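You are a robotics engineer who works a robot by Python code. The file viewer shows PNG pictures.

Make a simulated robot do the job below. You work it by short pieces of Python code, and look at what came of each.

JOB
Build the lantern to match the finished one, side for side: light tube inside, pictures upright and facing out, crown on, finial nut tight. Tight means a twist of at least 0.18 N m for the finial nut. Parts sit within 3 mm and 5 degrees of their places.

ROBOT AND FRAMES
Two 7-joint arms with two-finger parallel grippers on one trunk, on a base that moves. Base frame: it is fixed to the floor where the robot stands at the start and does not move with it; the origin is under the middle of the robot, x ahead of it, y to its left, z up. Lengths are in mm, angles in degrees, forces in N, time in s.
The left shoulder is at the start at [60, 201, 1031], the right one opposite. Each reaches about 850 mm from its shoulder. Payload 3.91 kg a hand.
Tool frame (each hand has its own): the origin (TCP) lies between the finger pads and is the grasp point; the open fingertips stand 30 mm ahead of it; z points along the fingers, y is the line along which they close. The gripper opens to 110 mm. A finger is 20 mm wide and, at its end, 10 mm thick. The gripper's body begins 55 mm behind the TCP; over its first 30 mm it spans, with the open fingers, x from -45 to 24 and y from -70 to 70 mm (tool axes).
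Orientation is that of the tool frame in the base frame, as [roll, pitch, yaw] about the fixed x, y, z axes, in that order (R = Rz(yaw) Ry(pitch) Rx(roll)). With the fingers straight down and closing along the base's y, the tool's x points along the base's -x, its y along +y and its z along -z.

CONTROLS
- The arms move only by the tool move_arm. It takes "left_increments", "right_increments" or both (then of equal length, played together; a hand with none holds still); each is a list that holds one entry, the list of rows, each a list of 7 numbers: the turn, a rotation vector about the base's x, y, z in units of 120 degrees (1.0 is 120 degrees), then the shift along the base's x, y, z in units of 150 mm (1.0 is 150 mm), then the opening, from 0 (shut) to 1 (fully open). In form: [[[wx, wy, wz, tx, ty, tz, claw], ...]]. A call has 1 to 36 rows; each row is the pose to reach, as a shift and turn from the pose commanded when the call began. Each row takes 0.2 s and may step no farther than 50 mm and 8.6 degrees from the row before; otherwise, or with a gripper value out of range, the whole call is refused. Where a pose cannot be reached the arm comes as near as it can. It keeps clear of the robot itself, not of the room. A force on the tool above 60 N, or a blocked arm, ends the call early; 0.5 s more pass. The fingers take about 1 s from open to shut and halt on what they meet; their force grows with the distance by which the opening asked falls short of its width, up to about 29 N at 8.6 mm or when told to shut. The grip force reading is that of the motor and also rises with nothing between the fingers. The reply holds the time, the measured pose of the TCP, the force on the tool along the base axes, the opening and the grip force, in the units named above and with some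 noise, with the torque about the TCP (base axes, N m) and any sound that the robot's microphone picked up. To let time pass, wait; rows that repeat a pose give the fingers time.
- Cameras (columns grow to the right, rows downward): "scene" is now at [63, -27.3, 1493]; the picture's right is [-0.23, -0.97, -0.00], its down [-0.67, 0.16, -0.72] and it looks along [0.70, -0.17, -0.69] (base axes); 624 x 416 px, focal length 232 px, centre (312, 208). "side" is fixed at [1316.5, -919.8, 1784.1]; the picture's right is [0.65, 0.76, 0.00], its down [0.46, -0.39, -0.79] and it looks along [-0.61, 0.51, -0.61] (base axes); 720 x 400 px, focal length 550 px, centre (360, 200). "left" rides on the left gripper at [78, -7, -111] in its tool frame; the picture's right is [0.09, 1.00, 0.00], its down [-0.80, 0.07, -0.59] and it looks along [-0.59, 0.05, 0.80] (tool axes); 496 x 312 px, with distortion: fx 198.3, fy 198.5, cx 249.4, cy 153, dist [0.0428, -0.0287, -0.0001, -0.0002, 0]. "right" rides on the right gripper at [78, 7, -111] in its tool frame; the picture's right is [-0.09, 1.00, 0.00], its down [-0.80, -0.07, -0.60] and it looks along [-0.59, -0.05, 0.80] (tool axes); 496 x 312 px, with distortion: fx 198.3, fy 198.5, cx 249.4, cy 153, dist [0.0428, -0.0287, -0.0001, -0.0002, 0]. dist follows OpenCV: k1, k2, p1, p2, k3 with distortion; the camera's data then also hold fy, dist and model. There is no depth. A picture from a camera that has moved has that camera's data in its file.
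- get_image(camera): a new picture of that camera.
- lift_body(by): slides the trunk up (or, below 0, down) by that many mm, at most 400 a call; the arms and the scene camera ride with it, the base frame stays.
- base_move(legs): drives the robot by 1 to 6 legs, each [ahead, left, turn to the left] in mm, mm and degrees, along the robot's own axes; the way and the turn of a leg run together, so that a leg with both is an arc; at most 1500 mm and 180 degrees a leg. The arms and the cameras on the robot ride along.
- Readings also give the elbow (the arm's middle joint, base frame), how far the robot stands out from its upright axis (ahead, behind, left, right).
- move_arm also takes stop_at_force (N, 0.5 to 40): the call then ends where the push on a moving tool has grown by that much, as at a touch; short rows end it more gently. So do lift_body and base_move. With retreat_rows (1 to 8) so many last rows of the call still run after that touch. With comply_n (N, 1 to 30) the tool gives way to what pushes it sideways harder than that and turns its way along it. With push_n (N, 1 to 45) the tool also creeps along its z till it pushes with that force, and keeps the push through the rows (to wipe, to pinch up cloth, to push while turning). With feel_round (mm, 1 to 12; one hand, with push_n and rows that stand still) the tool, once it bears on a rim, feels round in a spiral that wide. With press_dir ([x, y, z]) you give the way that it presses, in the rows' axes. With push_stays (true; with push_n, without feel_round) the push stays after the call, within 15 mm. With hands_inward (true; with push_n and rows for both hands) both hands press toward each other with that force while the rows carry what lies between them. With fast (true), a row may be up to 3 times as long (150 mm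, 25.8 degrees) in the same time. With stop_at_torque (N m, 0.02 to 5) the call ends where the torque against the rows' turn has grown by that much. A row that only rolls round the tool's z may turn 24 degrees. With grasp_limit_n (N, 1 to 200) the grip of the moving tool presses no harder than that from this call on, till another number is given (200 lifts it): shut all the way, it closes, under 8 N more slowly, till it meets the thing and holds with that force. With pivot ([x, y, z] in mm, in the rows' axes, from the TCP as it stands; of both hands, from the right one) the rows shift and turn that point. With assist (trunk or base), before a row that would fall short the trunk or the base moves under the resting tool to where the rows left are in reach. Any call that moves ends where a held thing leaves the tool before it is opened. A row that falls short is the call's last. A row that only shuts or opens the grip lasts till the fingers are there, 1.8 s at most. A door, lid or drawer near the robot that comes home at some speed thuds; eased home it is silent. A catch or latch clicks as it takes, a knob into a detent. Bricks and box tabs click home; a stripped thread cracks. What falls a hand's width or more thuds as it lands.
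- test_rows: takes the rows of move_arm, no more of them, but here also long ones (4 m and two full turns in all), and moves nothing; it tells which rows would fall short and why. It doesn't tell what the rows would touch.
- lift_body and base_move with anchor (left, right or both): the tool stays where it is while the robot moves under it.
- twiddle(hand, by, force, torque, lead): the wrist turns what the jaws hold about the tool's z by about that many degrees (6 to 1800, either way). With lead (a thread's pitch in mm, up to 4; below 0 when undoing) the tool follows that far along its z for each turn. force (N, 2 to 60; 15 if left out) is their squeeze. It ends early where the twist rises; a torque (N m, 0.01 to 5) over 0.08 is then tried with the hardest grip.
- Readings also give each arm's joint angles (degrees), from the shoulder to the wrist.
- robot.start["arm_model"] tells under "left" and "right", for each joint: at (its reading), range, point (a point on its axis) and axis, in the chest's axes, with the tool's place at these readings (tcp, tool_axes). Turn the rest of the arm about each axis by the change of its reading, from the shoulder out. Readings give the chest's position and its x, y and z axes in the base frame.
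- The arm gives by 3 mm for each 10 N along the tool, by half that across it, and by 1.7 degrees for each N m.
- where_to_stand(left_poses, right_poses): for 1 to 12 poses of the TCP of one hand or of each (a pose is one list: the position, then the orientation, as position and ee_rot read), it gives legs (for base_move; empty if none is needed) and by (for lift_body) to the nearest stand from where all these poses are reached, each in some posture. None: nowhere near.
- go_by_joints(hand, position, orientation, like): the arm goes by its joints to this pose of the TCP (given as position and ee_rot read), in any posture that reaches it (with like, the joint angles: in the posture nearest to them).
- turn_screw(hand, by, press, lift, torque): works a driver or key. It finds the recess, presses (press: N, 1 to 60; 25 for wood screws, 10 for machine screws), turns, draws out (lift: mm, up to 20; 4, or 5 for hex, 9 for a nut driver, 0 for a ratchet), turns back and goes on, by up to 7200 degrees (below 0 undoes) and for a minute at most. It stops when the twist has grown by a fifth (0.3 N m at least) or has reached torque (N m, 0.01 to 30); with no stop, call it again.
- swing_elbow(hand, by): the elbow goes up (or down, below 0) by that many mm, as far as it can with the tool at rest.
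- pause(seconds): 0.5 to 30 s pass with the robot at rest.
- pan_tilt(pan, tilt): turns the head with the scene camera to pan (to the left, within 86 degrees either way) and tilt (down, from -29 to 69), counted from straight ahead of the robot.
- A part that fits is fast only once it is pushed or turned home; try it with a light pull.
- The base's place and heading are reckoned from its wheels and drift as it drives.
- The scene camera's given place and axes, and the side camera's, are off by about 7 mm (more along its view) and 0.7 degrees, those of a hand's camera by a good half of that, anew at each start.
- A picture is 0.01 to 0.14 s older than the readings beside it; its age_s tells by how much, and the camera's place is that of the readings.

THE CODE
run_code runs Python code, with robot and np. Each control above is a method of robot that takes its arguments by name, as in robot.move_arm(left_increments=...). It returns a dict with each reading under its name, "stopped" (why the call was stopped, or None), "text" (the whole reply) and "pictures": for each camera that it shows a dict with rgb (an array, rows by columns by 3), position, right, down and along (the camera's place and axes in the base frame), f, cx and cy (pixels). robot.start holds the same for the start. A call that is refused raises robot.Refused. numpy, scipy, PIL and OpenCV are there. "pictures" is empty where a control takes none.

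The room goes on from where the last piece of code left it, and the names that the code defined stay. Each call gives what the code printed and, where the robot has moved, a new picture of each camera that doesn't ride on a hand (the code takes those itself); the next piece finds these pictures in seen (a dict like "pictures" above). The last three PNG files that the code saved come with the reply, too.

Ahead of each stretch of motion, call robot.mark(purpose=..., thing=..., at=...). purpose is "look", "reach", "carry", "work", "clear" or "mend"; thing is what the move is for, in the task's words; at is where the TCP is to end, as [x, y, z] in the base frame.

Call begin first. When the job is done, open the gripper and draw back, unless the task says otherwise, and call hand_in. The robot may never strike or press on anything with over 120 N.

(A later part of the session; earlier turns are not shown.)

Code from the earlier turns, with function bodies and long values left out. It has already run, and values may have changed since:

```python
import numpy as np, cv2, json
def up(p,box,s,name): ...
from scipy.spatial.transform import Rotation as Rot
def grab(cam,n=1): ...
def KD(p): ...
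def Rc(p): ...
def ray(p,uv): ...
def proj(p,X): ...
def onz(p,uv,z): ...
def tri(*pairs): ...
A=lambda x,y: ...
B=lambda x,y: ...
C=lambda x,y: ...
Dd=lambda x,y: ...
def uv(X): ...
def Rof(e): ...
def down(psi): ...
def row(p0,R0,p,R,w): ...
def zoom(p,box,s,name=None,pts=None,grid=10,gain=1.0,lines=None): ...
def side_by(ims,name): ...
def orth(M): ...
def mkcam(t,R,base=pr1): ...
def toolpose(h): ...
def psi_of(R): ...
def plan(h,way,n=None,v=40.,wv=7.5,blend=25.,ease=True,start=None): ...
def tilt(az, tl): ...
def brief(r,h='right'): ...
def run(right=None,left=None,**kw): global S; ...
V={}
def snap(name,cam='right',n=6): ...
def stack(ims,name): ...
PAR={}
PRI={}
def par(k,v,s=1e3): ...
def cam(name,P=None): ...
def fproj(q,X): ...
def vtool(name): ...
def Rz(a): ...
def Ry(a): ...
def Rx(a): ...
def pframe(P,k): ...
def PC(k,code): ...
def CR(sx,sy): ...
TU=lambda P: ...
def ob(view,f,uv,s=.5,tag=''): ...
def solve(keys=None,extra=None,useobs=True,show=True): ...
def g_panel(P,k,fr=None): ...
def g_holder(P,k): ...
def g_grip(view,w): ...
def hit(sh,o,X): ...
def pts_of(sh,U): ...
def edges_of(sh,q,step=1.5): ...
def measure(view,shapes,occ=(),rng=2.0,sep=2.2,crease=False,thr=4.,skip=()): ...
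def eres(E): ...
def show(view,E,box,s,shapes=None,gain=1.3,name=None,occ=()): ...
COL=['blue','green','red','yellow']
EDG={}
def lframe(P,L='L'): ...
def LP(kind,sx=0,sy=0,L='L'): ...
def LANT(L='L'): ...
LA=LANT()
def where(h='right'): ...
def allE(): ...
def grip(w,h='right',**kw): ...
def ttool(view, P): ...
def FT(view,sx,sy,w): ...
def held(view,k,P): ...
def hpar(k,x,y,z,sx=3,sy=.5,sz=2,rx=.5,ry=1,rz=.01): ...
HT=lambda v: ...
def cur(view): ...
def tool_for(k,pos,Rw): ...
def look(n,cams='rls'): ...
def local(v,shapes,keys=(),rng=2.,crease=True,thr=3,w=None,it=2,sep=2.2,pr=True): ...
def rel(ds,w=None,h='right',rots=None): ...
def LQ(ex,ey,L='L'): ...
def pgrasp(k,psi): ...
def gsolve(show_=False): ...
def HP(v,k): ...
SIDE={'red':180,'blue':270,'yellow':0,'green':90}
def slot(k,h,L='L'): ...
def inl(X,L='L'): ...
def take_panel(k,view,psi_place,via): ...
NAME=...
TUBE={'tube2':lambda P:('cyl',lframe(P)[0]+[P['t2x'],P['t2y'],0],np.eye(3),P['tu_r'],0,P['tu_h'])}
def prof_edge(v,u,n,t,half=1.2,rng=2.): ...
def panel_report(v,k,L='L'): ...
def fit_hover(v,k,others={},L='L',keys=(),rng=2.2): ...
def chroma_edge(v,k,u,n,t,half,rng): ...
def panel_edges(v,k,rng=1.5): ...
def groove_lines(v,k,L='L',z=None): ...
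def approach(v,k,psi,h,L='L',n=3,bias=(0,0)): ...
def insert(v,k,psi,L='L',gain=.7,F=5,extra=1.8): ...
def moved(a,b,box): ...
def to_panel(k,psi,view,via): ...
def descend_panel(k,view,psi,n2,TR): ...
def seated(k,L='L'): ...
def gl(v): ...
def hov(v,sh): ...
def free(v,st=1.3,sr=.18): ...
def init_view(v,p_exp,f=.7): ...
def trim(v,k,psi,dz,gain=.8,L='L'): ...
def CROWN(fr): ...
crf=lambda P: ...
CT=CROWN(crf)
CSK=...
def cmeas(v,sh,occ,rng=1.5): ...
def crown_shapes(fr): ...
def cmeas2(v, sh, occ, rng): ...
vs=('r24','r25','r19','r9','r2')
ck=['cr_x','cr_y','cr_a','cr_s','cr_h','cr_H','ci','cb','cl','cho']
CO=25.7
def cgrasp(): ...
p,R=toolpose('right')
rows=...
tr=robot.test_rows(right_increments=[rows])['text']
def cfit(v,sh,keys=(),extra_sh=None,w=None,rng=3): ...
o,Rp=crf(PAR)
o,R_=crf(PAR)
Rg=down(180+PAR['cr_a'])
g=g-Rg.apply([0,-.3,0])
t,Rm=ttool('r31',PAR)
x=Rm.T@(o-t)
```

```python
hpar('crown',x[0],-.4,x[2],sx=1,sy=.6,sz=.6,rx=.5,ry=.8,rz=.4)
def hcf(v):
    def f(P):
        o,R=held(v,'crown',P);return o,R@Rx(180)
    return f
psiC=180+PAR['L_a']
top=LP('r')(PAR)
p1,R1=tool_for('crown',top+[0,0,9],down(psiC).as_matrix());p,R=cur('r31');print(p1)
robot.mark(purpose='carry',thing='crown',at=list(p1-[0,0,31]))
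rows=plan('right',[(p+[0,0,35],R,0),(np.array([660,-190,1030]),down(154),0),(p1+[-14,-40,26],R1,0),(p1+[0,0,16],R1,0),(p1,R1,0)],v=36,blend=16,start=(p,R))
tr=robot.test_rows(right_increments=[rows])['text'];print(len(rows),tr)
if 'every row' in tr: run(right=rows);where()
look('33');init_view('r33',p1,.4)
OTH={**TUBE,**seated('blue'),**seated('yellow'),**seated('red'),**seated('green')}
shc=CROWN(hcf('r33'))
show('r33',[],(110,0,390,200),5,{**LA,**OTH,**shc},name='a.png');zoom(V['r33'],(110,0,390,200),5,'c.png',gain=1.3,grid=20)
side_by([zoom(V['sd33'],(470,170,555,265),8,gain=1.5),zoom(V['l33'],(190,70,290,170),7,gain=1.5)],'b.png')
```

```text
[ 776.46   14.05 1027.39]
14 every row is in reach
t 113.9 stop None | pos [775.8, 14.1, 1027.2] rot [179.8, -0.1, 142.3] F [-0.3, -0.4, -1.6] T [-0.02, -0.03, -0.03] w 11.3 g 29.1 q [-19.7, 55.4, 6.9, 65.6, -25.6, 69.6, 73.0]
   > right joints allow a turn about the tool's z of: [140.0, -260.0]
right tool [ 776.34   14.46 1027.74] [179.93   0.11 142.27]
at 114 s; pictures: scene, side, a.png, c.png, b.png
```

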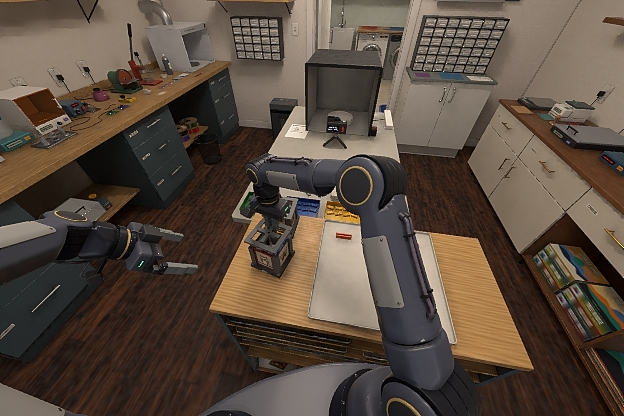

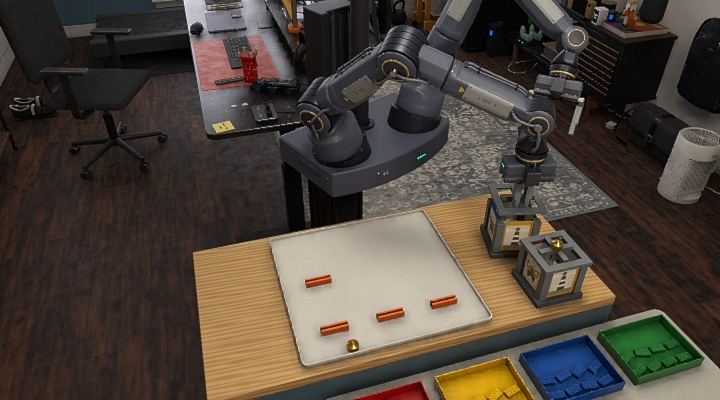

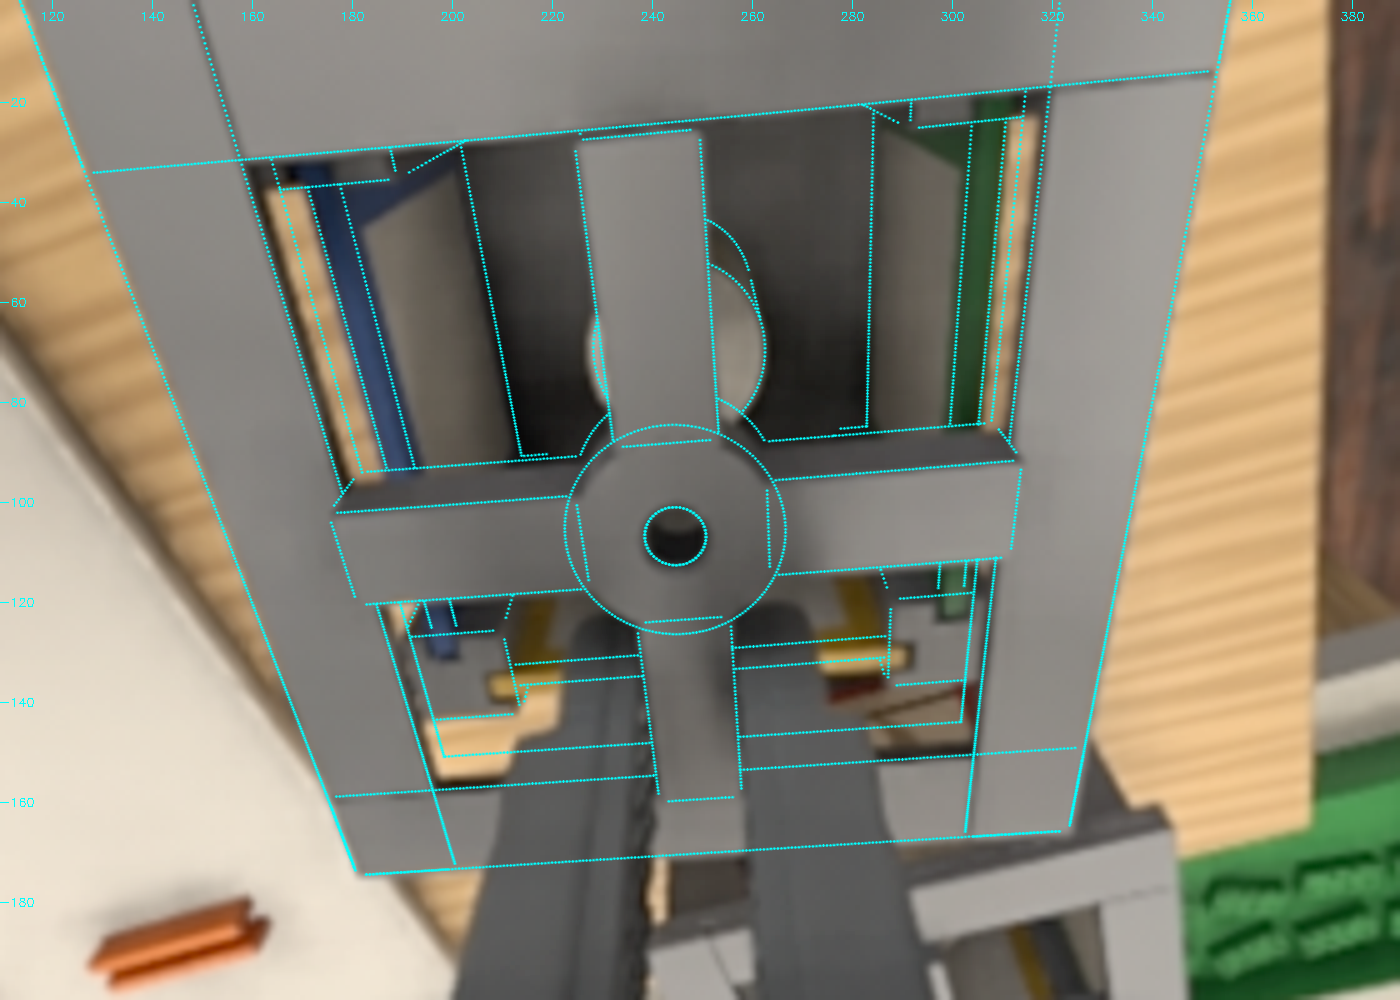

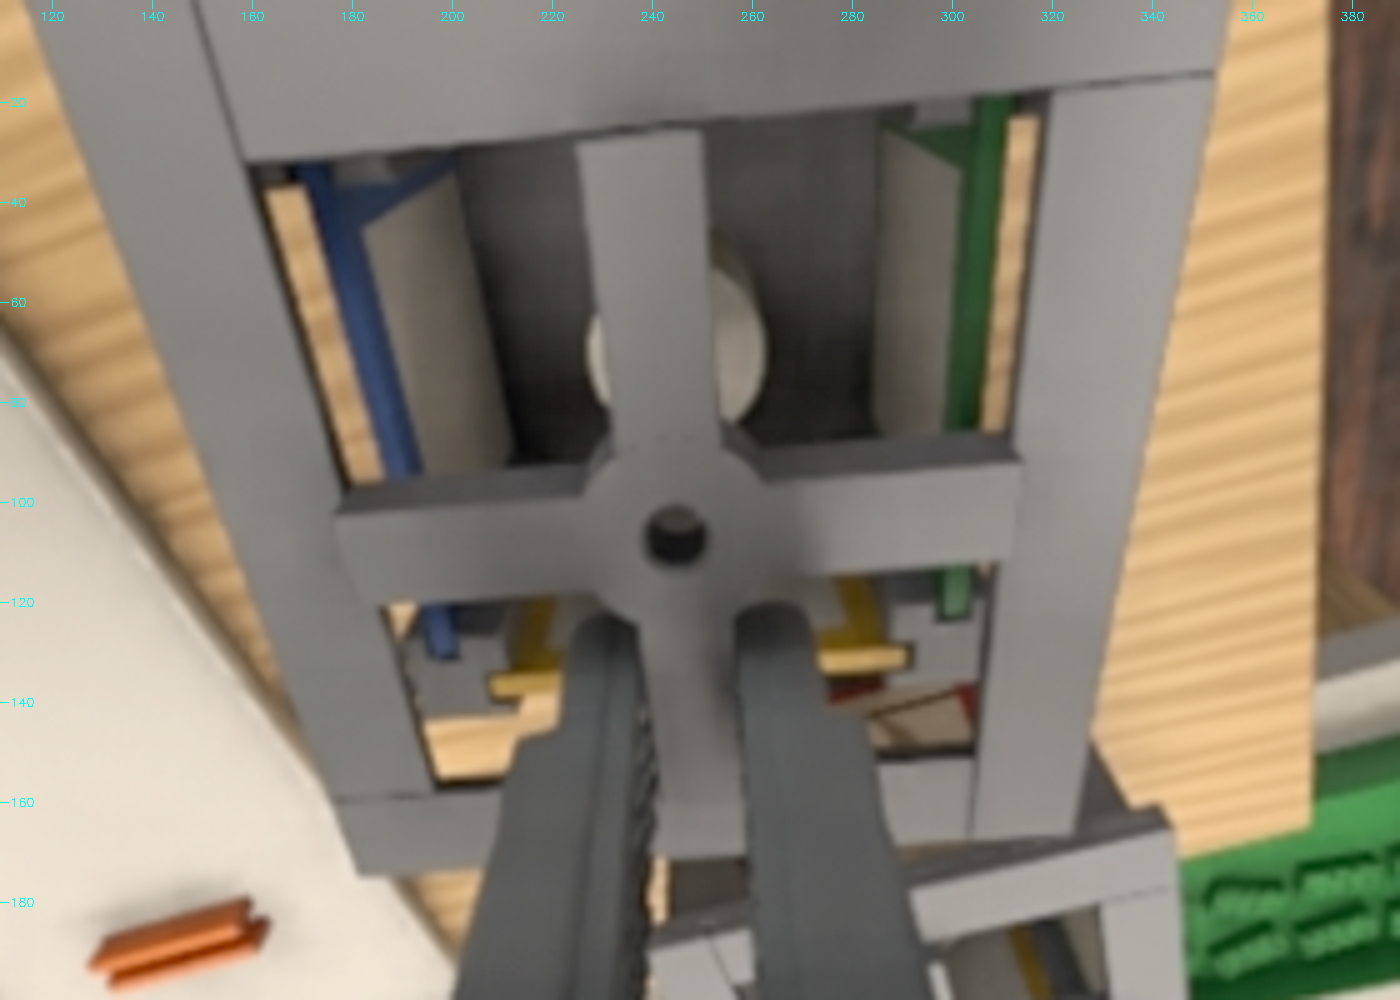

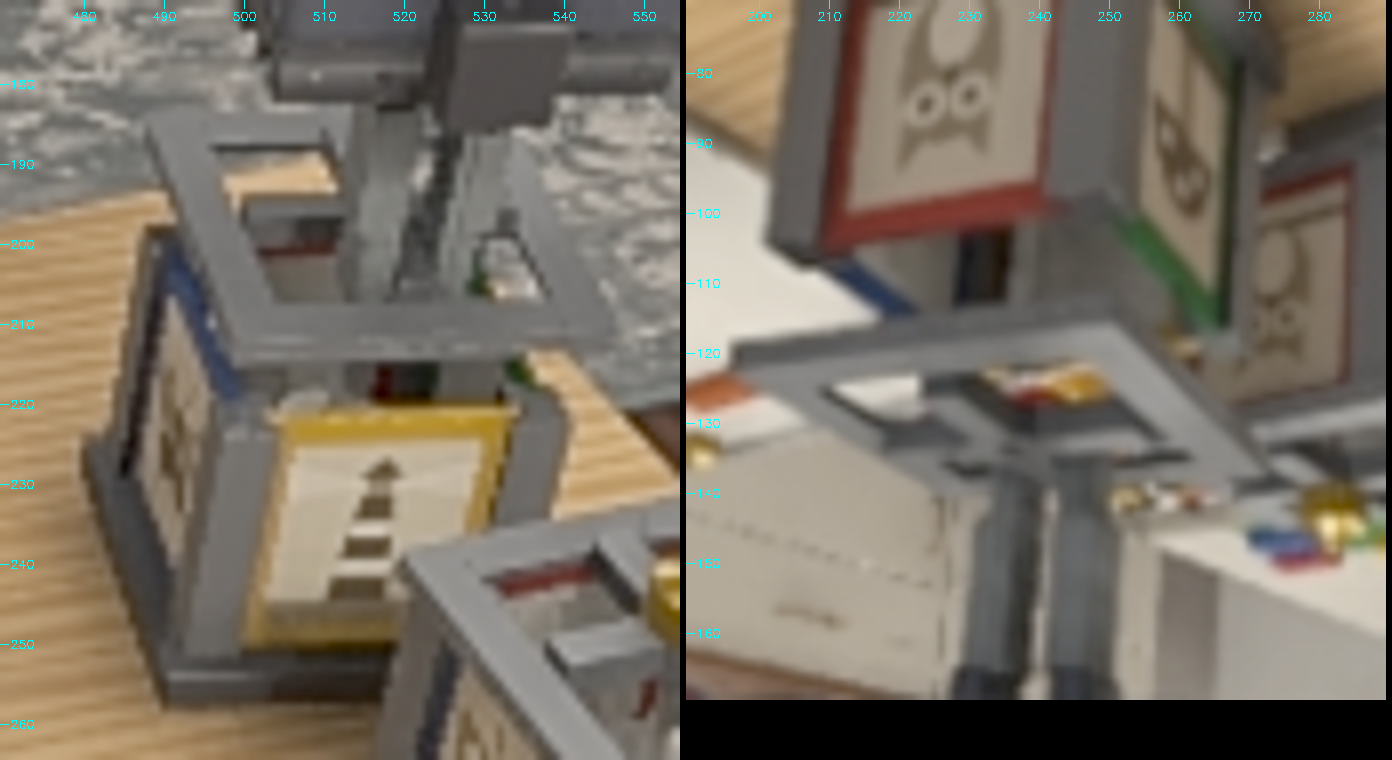

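```python
par('sh_',89,3)
for k in COL: par('so_'+k,0,.4)
def seated2(k,L='L'):
    def f(P):
        o,R=lframe(P,L);Rk=R@Rz(SIDE[k]);return ('box',o+Rk@[P['gc']+P['so_'+k],0,0],Rk,np.array([-2,-P['li'],1.5]),np.array([2,P['li'],P['sh_']]))
    return {'s'+k:f}
SK=[('s'+k,t) for k in COL for t in ('x00','x01','x10','x11','z00','z01','z10','z11','y00','y10')]
E=[];vs={'r16':('yellow',['blue']),'r17':('yellow',['blue']),'r21':('red',['blue','yellow']),'r22':('red',['blue','yellow']),'r26':('green',['blue','yellow','red']),'r27':('green',['blue','yellow','red']),'r28':('green',['blue','yellow','red'])}
for it in range(2):
    E=[]
    for v,(hk,ks) in vs.items():
        sh={**LA,**TUBE};[sh.update(seated2(k)) for k in ks]
        E+=measure(v,sh,g_grip(v,4)+[HP(v,hk)['h'+hk](PAR)],rng=1.6,crease=True,thr=4,skip=SK)
    solve(['sh_','t2x','t2y']+['so_'+k for k in COL]+[f'{v}_d{i}' for v in vs for i in range(6)],extra=eres(E),useobs=False,show=False)
print({k:round(float(PAR[k]),2) for k in ['sh_','t2x','t2y','lh']+['so_'+k for k in COL]})
def CROWN(fr):
    d={}
    for i in range(4):
        f2=lambda P,i=i:(fr(P)[0],fr(P)[1]@Rz(90*i))
        d[f'cf{i}']=lambda P,f2=f2:('box',*f2(P),np.array([P['ci'],-P['cr_s']/2,P['cz']]),np.array([P['cr_s']/2,P['cr_s']/2,P['cr_h']]))
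        d[f'_sk{i}']=lambda P,f2=f2:('box',*f2(P),np.array([53,-P['cr_s']/2,0]),np.array([P['cr_s']/2,P['cr_s']/2,P['cz']]))
        d[f'cb{i}']=lambda P,f2=f2:('box',*f2(P),np.array([11.,-P['cb'],P['cz']]),np.array([P['cl'],P['cb'],P['cr_H']]))
    d['_hub']=lambda P:('cyl',*fr(P),12.5,P['cz'],P['cr_H'])
    d['chole']=lambda P:('cyl',*fr(P),P['cho'],P['cr_H'],P['cr_H']+.01)
    return d
PAR['cz']=PRI['cz']=5.
FULL={**LA,**TUBE};[FULL.update(seated2(k)) for k in COL]
def fit_crown(v):
    shc=CROWN(hcf(v));occ=g_grip(v,11)
    for i in range(3):
        big=[]
        for k,f in shc.items():
            s=f(PAR)
            if s[0]=='box': big.append(('box',s[1],s[2],s[3]-[.9,.9,0],s[4]+[.9,.9,0]))
            else: big.append(('cyl',s[1],s[2],s[3]+.9,s[4],s[5]))
        E=cmeas2(v,shc,occ,1.5)+measure(v,FULL,occ+big,rng=2.5 if i==0 else 1.4,crease=True,thr=4,skip=SK,sep=1.8)
        solve([f'{v}_d{j}' for j in range(6)]+['crown'+s for s in ('_hx_','_hy_','_hz_','_hrx','_hry','_hrz')],extra=eres(E),useobs=False,show=i==2)
    EDG[v]=E;o,R=hcf(v)(PAR);print('hole underside in frame',inl(o+R@[0,0,5]),'rot',Rot.from_matrix(lframe(PAR)[1].T@R@Rz(180)).as_euler('xyz',degrees=True),'rod top',PAR['rh'])
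    return {**FULL,**shc}
sh=fit_crown('r33')
show('r33',EDG['r33'],(140,0,340,180),7,sh,name='a.png');
side_by([show('sd33',[],(470,170,555,265),8,sh),show('l33',[],(190,70,290,170),7,sh)],'b.png')
```

```text
{'sh_': 89.22, 't2x': 0.8, 't2y': -0.67, 'lh': 89.64, 'so_blue': 0.04, 'so_green': 0.0, 'so_red': -0.34, 'so_yellow': 0.61}
r33_d0=1.04(0.34) r33_d1=-1.22(0.30) r33_d2=-0.98(0.18) r33_d3=0.35(0.10) r33_d4=0.42(0.11) r33_d5=0.15(0.06) crown_hx_=24.74(0.06) crown_hy_=-0.24(0.05) crown_hz_=33.00(0.08) crown_hrx=-0.34(0.13) crown_hry=-0.06(0.12) crown_hrz=-0.02(0.06) | rms 0.55
hole underside in frame [  0.25   0.45 123.52] rot [ 0.43  0.38 -0.22] rod top 110.17961934913663
at 114 s; pictures: a.png, b.png
```

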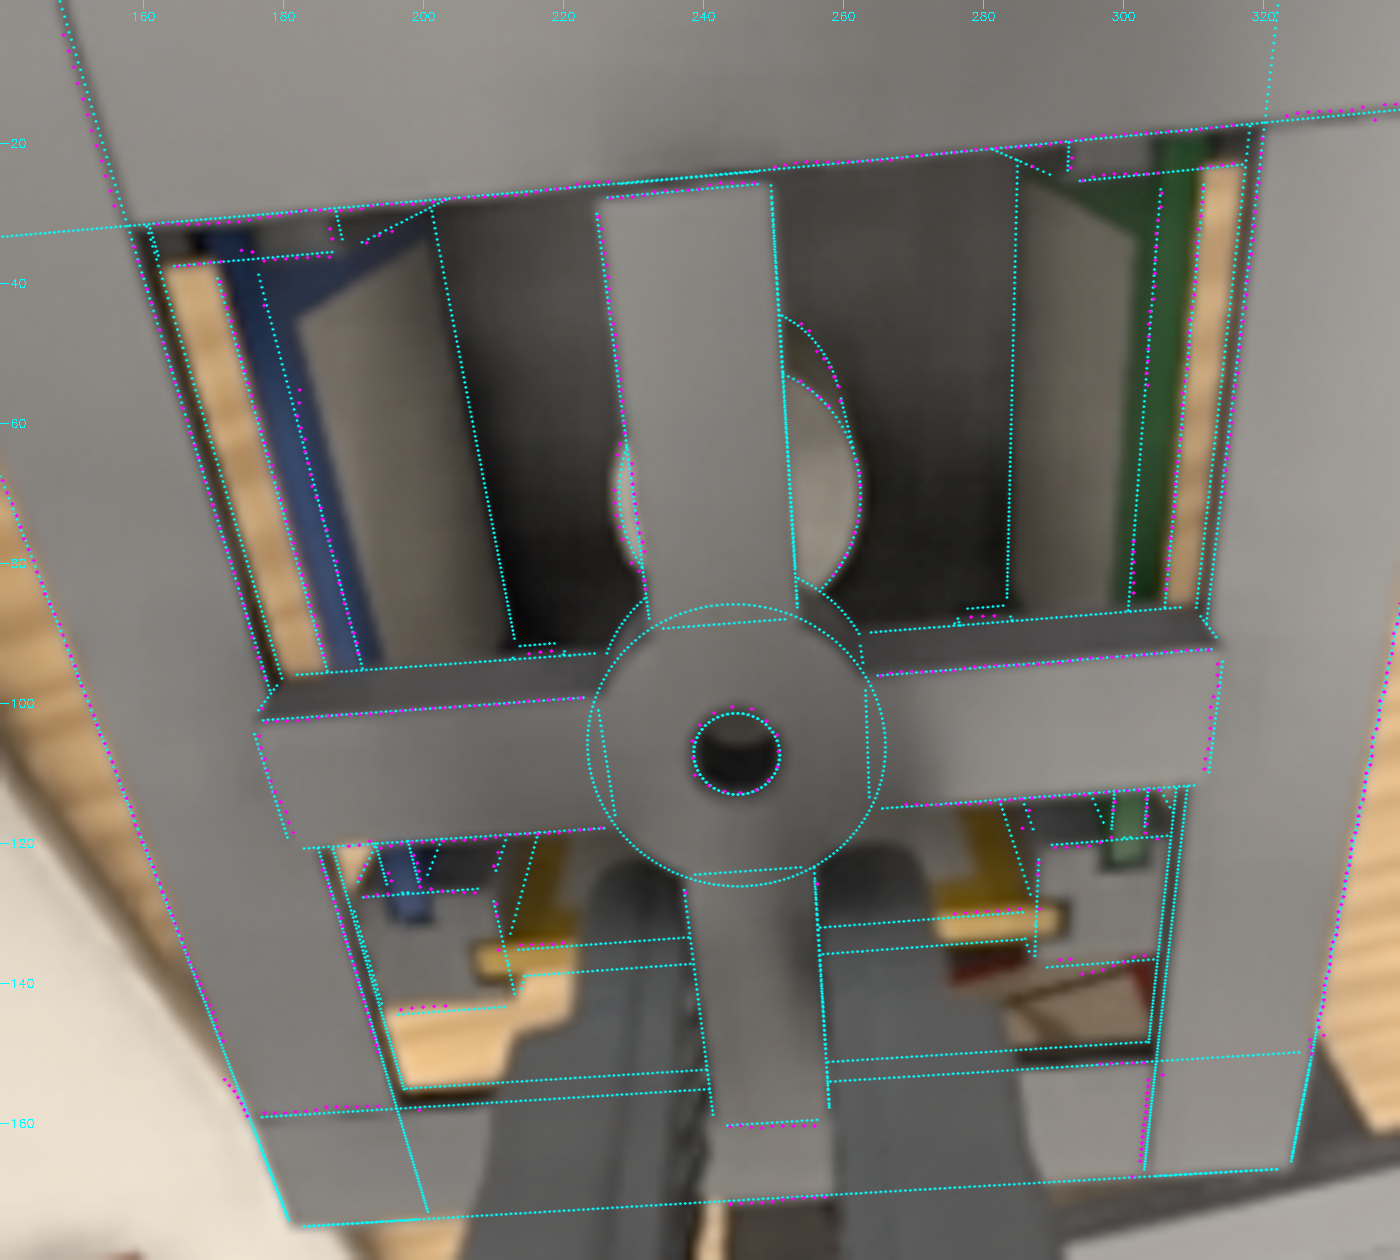

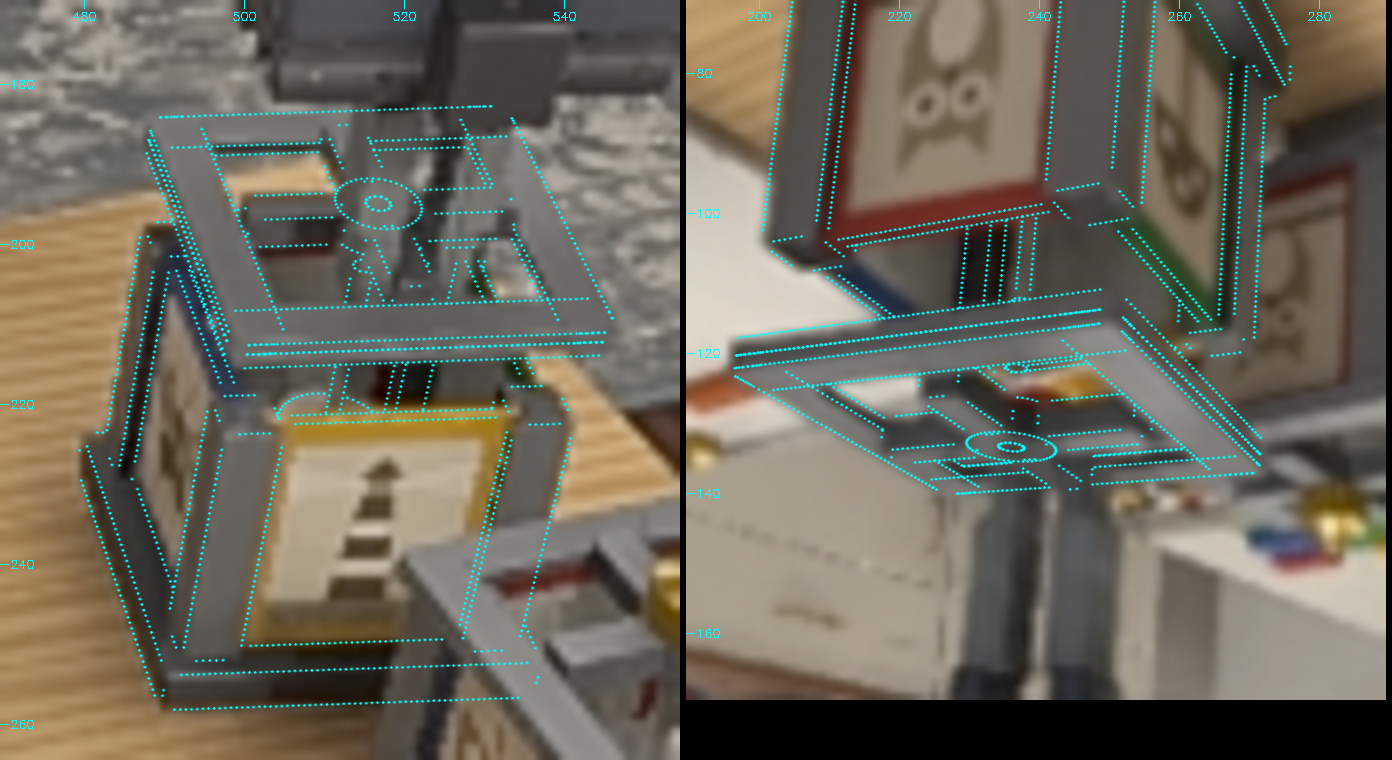

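```python
o,R=hcf('r33')(PAR);hc=o+R@[0,0,5];d=(LP('f')(PAR)-hc)*.6;d[2]=0
dR=Rot.from_matrix(lframe(PAR)[1]@(R@Rz(180)).T).as_rotvec(degrees=True)*.5;p,_=cur('r33');d=d-np.cross(np.radians(dR),hc-p);print(d,dR)
zs=[3,8,11,13,15,18,23,27,29,31,33,35]
run(right=rel([d+[0,0,-z] for z in zs],rots=[dR]*len(zs)),stop_at_force=4);where()
look('34');
for i in range(6): PAR[f'r34_d{i}']=PAR[f'r33_d{i}']*.6
sh=fit_crown('r34')
zoom(V['r34'],(110,0,390,200),5,'a.png',gain=1.3,grid=20)
side_by([zoom(V['sd34'],(474,185,600,305),6,gain=1.5),zoom(V['l34'],(190,35,315,155),5,gain=1.5)],'b.png')
```

```text
[-0.26  0.05  0.08] [-0.29 -0.02  0.11]
t 117.1 stop stopped in row 12 (right hand): the force on the tool changed by as much as was asked; the commanded pose now lies on the row's line, as far along as the tool got | pos [774.8, 15.5, 994.7] rot [-179.8, 0.1, 142.2] F [0.5, 0.2, 0.0] T [0.12, 0.01, 0.02] w 11.3 g 28.6 q [-19.2, 57.9, 6.0, 67.1, -26.1, 65.8, 73.5]
   > right joints allow a turn about the tool's z of: [140.0, -260.0]
   > stopped in row 12 (right hand): the force on the tool changed by as much as was asked; the commanded pose now lies on the row's line, as far along as the tool got
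right tool [776.34  14.69 994.71] [-179.66    0.12  142.35]
r34_d0=-0.40(0.26) r34_d1=0.05(0.22) r34_d2=0.28(0.18) r34_d3=0.10(0.08) r34_d4=0.15(0.10) r34_d5=0.09(0.06) crown_hx_=24.73(0.06) crown_hy_=-0.10(0.05) crown_hz_=33.03(0.08) crown_hrx=-0.16(0.11) crown_hry=-0.44(0.13) crown_hrz=-0.11(0.06) | rms 0.48
hole underside in frame [-0.96  0.53 92.04] rot [-0.2  -0.37 -0.1 ] rod top 110.17961934913663
at 117 s; pictures: scene, side, a.png, b.png
```

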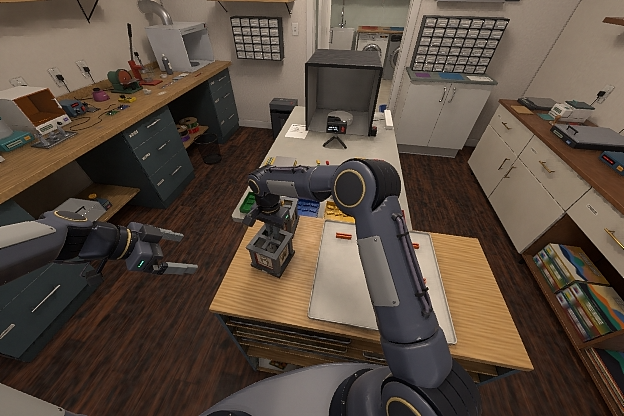

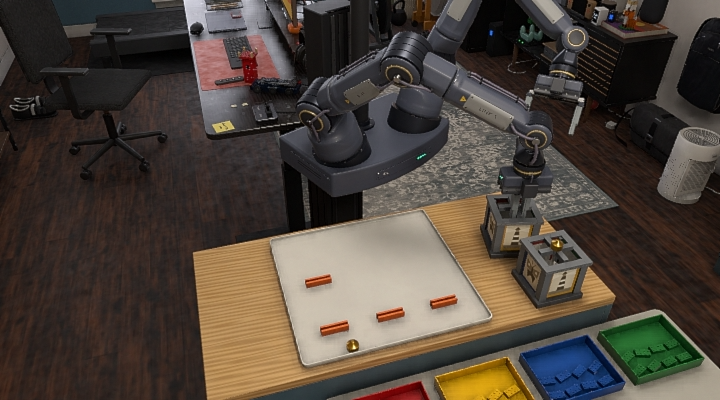

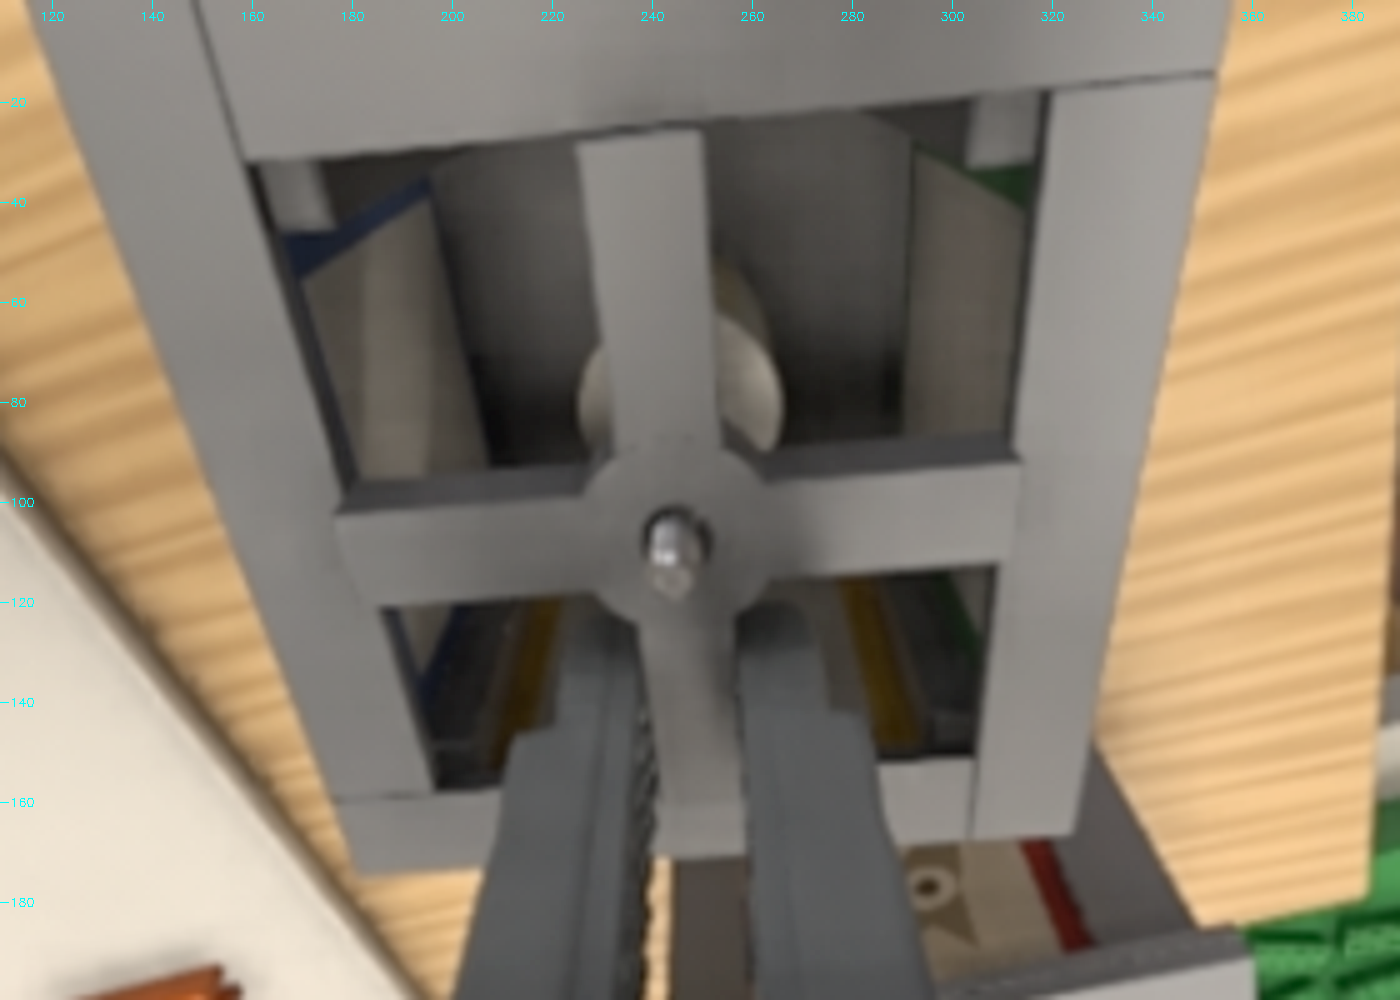

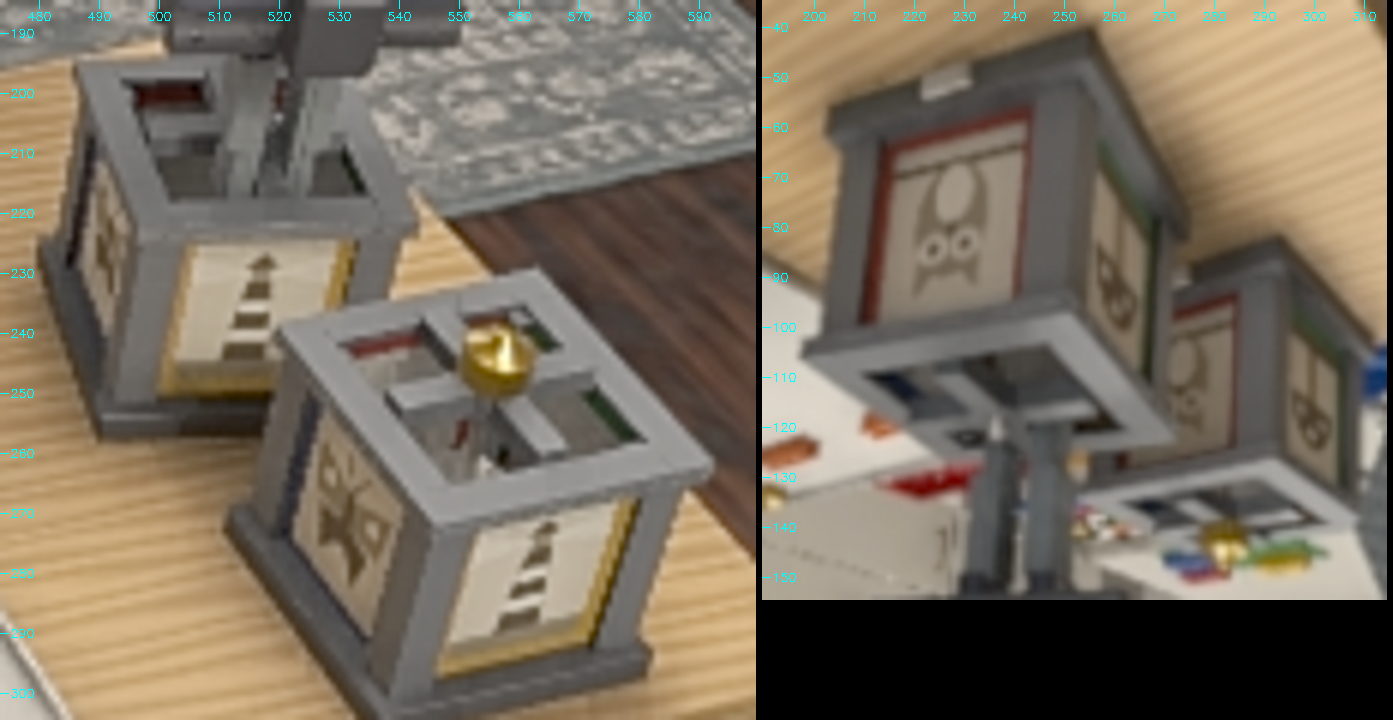

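```python
X,e=tri((cam('r20'),(188.7,141.5)),(cam('r19'),(200.3,118.8)));print('nut tip',X,e)
print(onz(cam('r20'),(194,128),862),onz(cam('r3'),(121,98),868))
par('n_x',759);par('n_y',-478);par('nr',12);par('nh',12);par('nH',24);par('nt',3)
def NUT(fr): return {'nut':lambda P:('cyl',*fr(P),P['nr'],0,P['nh']),'_ntop':lambda P:('cyl',*fr(P),P['nt'],P['nH']-.01,P['nH'])}
nf=lambda P:(np.array([P['n_x'],P['n_y'],P['tz']]),np.eye(3))
PAR['n_x'],PAR['n_y']=X[:2];PAR['nH']=X[2]-PAR['tz']
NT=NUT(nf)
ims=[]
for v in ('r20','r19','r3','sd'):
    u=fproj(cam(v),nf(PAR)[0]+[0,0,10])[0];h=22 if v=='r20' else 16 if v!='sd' else 11
    ims.append(np.vstack([show(v,[],(u[0]-h,u[1]-h,u[0]+h,u[1]+h),176//h,NT),zoom(V[v],(u[0]-h,u[1]-h,u[0]+h,u[1]+h),176//h,gain=1.3)]))
side_by(ims,'a.png')
```

```text
nut tip [ 761.43 -476.63  875.48] [np.float64(0.3570587479509257), np.float64(0.3570587479508777)]
[ 755.69 -481.41  862.  ] [ 756.41 -477.86  868.  ]
at 117 s; pictures: a.png
```

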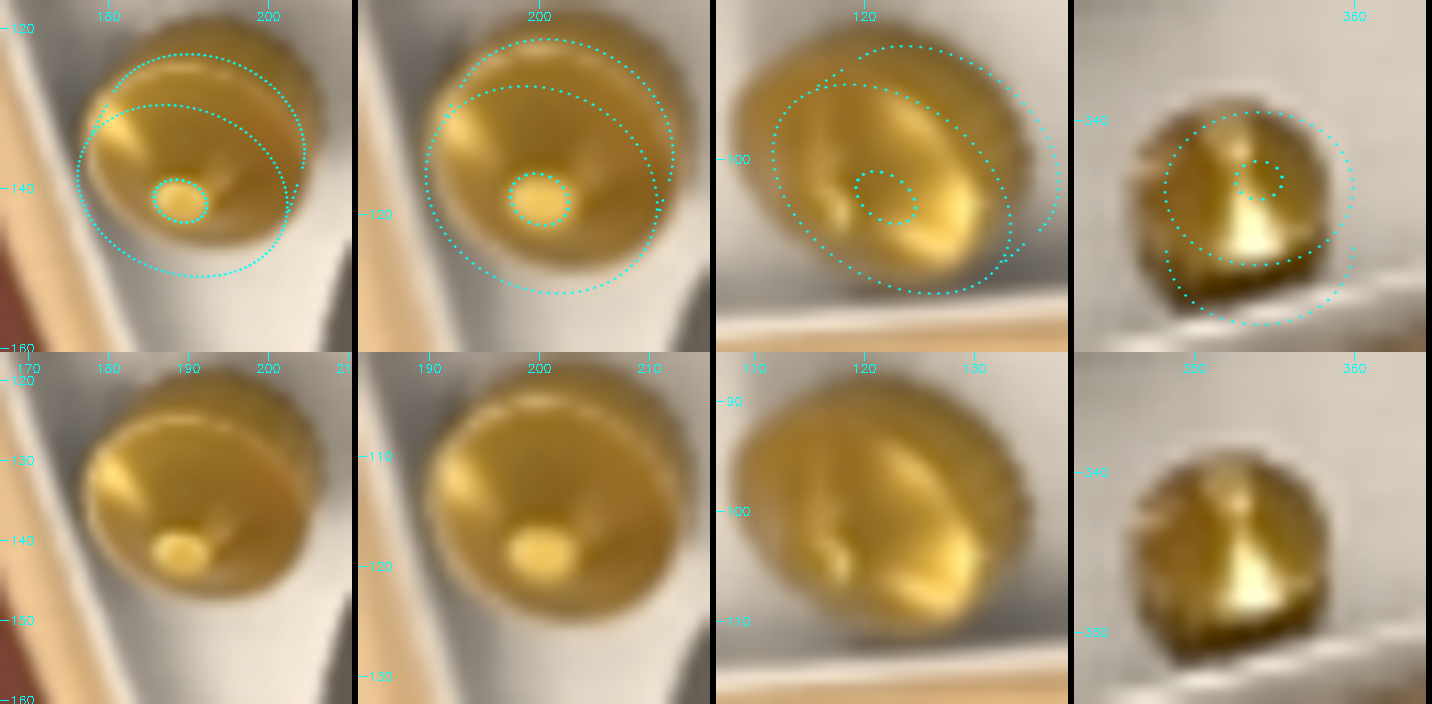

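```python
X,e=tri((cam('r20'),(189,141.6)),(cam('r19'),(200.3,118.8)),(cam('r3'),(116.3,103.3)),(cam('sd'),(352.8,342.7)));print('nut tip',X,e)
PAR['n_x'],PAR['n_y']=X[:2];PAR['nH']=X[2]-PAR['tz'];PAR['nh']=11;PAR['nr']=12.3
def nut_edges(v,fr,rng=2.,occ=(),chroma=True,crease=False):
    f=NUT(fr)['nut'];sh=f(PAR);q=cam(v);E=[]
    for U,dU,nf_,tag in edges_of(sh,q,1.2):
        Xp=pts_of(sh,U);ok=~hit(sh,q['position'],Xp)
        for o in occ: ok&=~hit(o,q['position'],Xp)
        oo=(q['position']-sh[1])@sh[2]
        if tag=='c1' and not crease: ok&=(U[:,:2]@oo[:2])<0
        u=fproj(q,Xp);tip=fproj(q,sh[1]+sh[2]@[0,0,PAR['nH']])[0]
        if tag=='c1': ok&=np.linalg.norm(u-tip,axis=1)>1.6*PAR['nt']*q['f']/np.linalg.norm(oo)
        if not ok.any(): continue
        U,dU,u=U[ok],dU[ok],u[ok];t=fproj(q,pts_of(sh,U+dU))-u;t/=np.linalg.norm(t,axis=1,keepdims=True);n=np.c_[-t[:,1],t[:,0]]
        o=np.array([prof_edge(v,u[j],n[j],t[j],.5,rng) for j in range(len(u))]);ok=(o[:,1]>5)&(np.abs(o[:,0])<rng-.1)
        if ok.any(): E.append(dict(view=v,name='nut',f=f,tag=tag,U=U[ok],n=n[ok],m=u[ok]+o[ok,:1]*n[ok],c=o[ok,2]))
    return E
tipobs=[('r20',(189,141.6)),('r19',(200.3,118.8))]
for it in range(3):
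    E=sum([nut_edges(v,nf,2.) for v in ('r20','r19','r3')],[]);ee=eres(E)
    solve(['n_x','n_y','nr','nh','nH'],extra=lambda P,gc:ee(P,gc)+[(fproj(gc(v),nf(P)[0]+[0,0,P['nH']])[0]-u)/.3 for v,u in tipobs],useobs=False,show=it==2)
ims=[]
for v in ('r20','r19','r3','sd'):
    u=fproj(cam(v),nf(PAR)[0]+[0,0,10])[0];h=22 if v=='r20' else 16 if v!='sd' else 11
    ims.append(show(v,E,(u[0]-h,u[1]-h,u[0]+h,u[1]+h),176//h,NT))
side_by(ims,'a.png')
# finished lantern
par('R_c',85.6,5);par('R_n',100.7,6)
Xs=[onz(cam('sd'),B(*q),969) for q in ((1172,200),(1001,238),(1112,365),(1290,328))];print(np.mean(Xs,0))
PAR['R_x'],PAR['R_y']=np.mean(Xs,0)[:2];PRI['R_x'],PRI['R_y']=PAR['R_x'],PAR['R_y']
def REF():
    d=LANT('R');d.update({k:f for k,f in CROWN(lambda P:(lframe(P,'R')[0]+[0,0,P['R_c']],lframe(P,'R')[1])).items() if k!='chole'})
    d.update(NUT(lambda P:(lframe(P,'R')[0]+[0,0,P['R_n']],np.eye(3))))
    for k in COL: d.update(seated(k,'R'))
    return d
RF=REF()
side_by([show('sd34',[],(505,222,600,312),8,RF),show('r17',[],(60,50,240,200),4,RF)],'b.png')
```

```text
nut tip [ 758.99 -478.41  879.54] [np.float64(0.03921074493790972), np.float64(0.7573418983977308), np.float64(1.1622145051454955), np.float64(1.0469119701676641)]
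n_x=757.71(0.11) n_y=-478.80(0.10) nr=12.88(0.09) nh=10.91(0.30) nH=19.92(0.52) | rms 0.76
[907.35 -22.92 969.  ]
at 117 s; pictures: a.png, b.png
```

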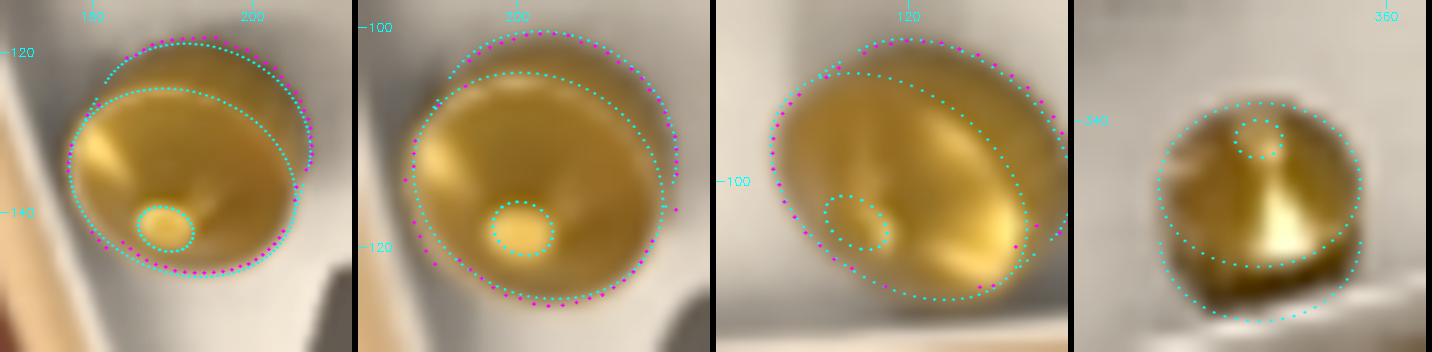

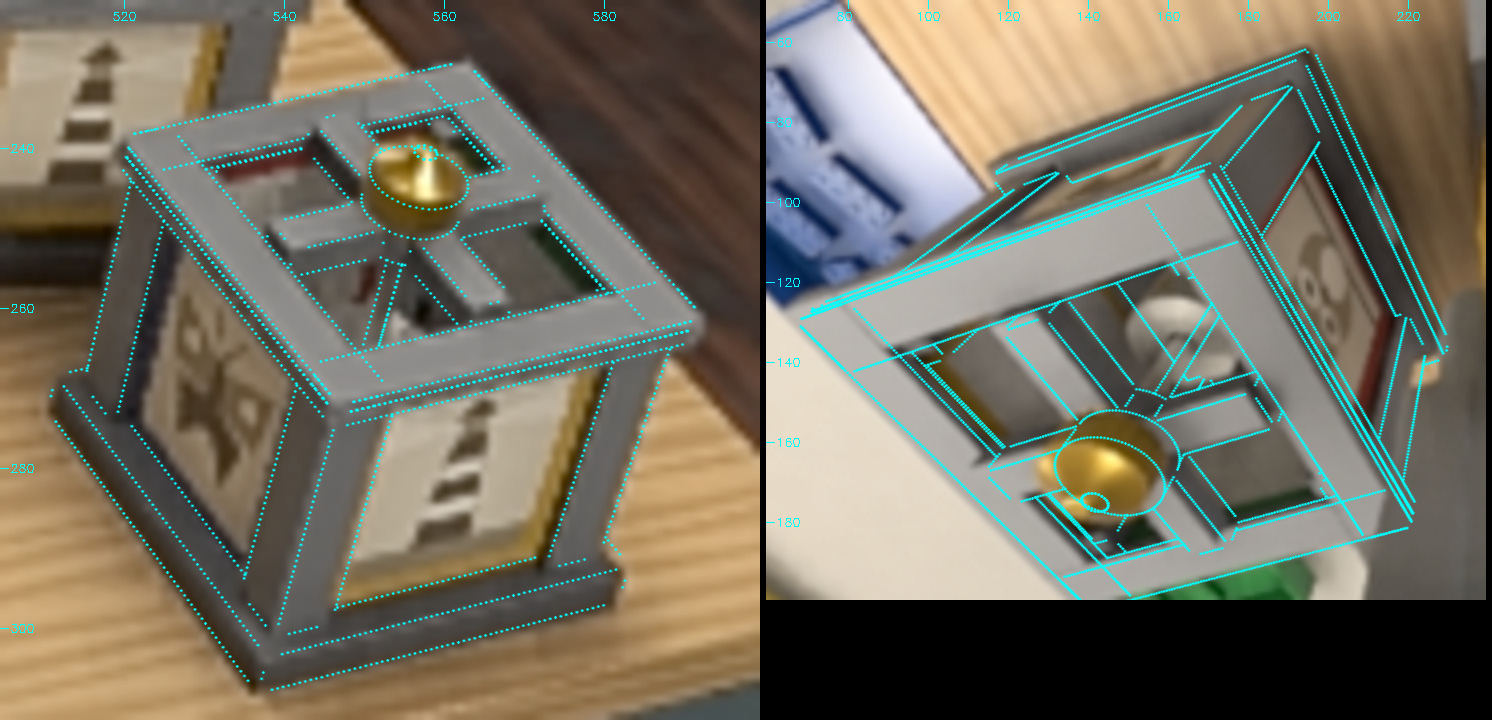

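```python
p,R=cur('r34')
robot.mark(purpose='clear',thing='crown',at=list(p+[0,0,55]))
grip(22)
g=nf(PAR)[0]+[0,0,32.];Rg=down(160)
robot.mark(purpose='reach',thing='finial nut',at=list(g))
rows=plan('right',[(p+[0,0,22],R,22),(p+[0,0,58],R,22),(np.array([765,-200,1030]),down(150),40),(g+[0,25,90],Rg,40),(g+[0,0,45],Rg,40)],blend=16,start=(p,R))
tr=robot.test_rows(right_increments=[rows])['text'];print(len(rows),tr)
if 'every row' in tr: run(right=rows);where()
look('35');init_view('r35',g+[0,0,45],.4)
def nfit(v,fr,keys,rng=3.,occ=(),tip=None):
    for it in range(3):
        E=nut_edges(v,fr,rng if it==0 else 1.6,occ);ee=eres(E)
        solve(keys,extra=lambda P,gc:ee(P,gc)+([(fproj(gc(v),fr(P)[0]+fr(P)[1]@[0,0,P['nH']])[0]-tip)/.3] if tip is not None else []),useobs=False,show=it==2)
    return E
E=nfit('r35',nf,[f'r35_d{i}' for i in range(6)],occ=g_grip('r35',40))
t,Rm=ttool('r35',PAR);print('nut in tool',Rm.T@(nf(PAR)[0]-t))
side_by([show('r35',E,(205,70,295,150),8,NT),zoom(V['r35'],(205,70,295,150),8)],'a.png')
side_by([zoom(V['sd35'],(474,185,600,305),6,gain=1.5),zoom(V['l35'],(190,35,315,155),5,gain=1.5)],'b.png')
```

```text
t 117.9 stop None | pos [774.4, 15.0, 993.9] rot [-179.9, 0.2, 142.2] F [0.3, -0.4, -0.5] T [-0.01, 0.02, -0.03] w 22.0 g 0.1 q [-19.3, 57.8, 5.9, 67.5, -26.2, 65.4, 73.7]
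   > right joints allow a turn about the tool's z of: [140.0, -260.0]
17 every row is in reach
t 122.5 stop None | pos [757.4, -478.9, 937.5] rot [179.8, 0.4, 159.8] F [0.5, -0.4, 0.3] T [0.03, -0.02, -0.01] w 39.5 g 0.1 q [33.2, 50.1, 7.0, 58.2, -25.1, 63.4, 0.6]
   > right joints allow a turn about the tool's z of: [200.0, -180.0]
right tool [ 757.55 -480.49  938.65] [179.75   0.42 159.81]
r35_d0=-0.23(0.59) r35_d1=-0.28(0.54) r35_d2=-2.29(0.85) | rms 0.69
nut in tool [ 0.65  1.73 74.32]
at 122 s; pictures: scene, side, a.png, b.png
```

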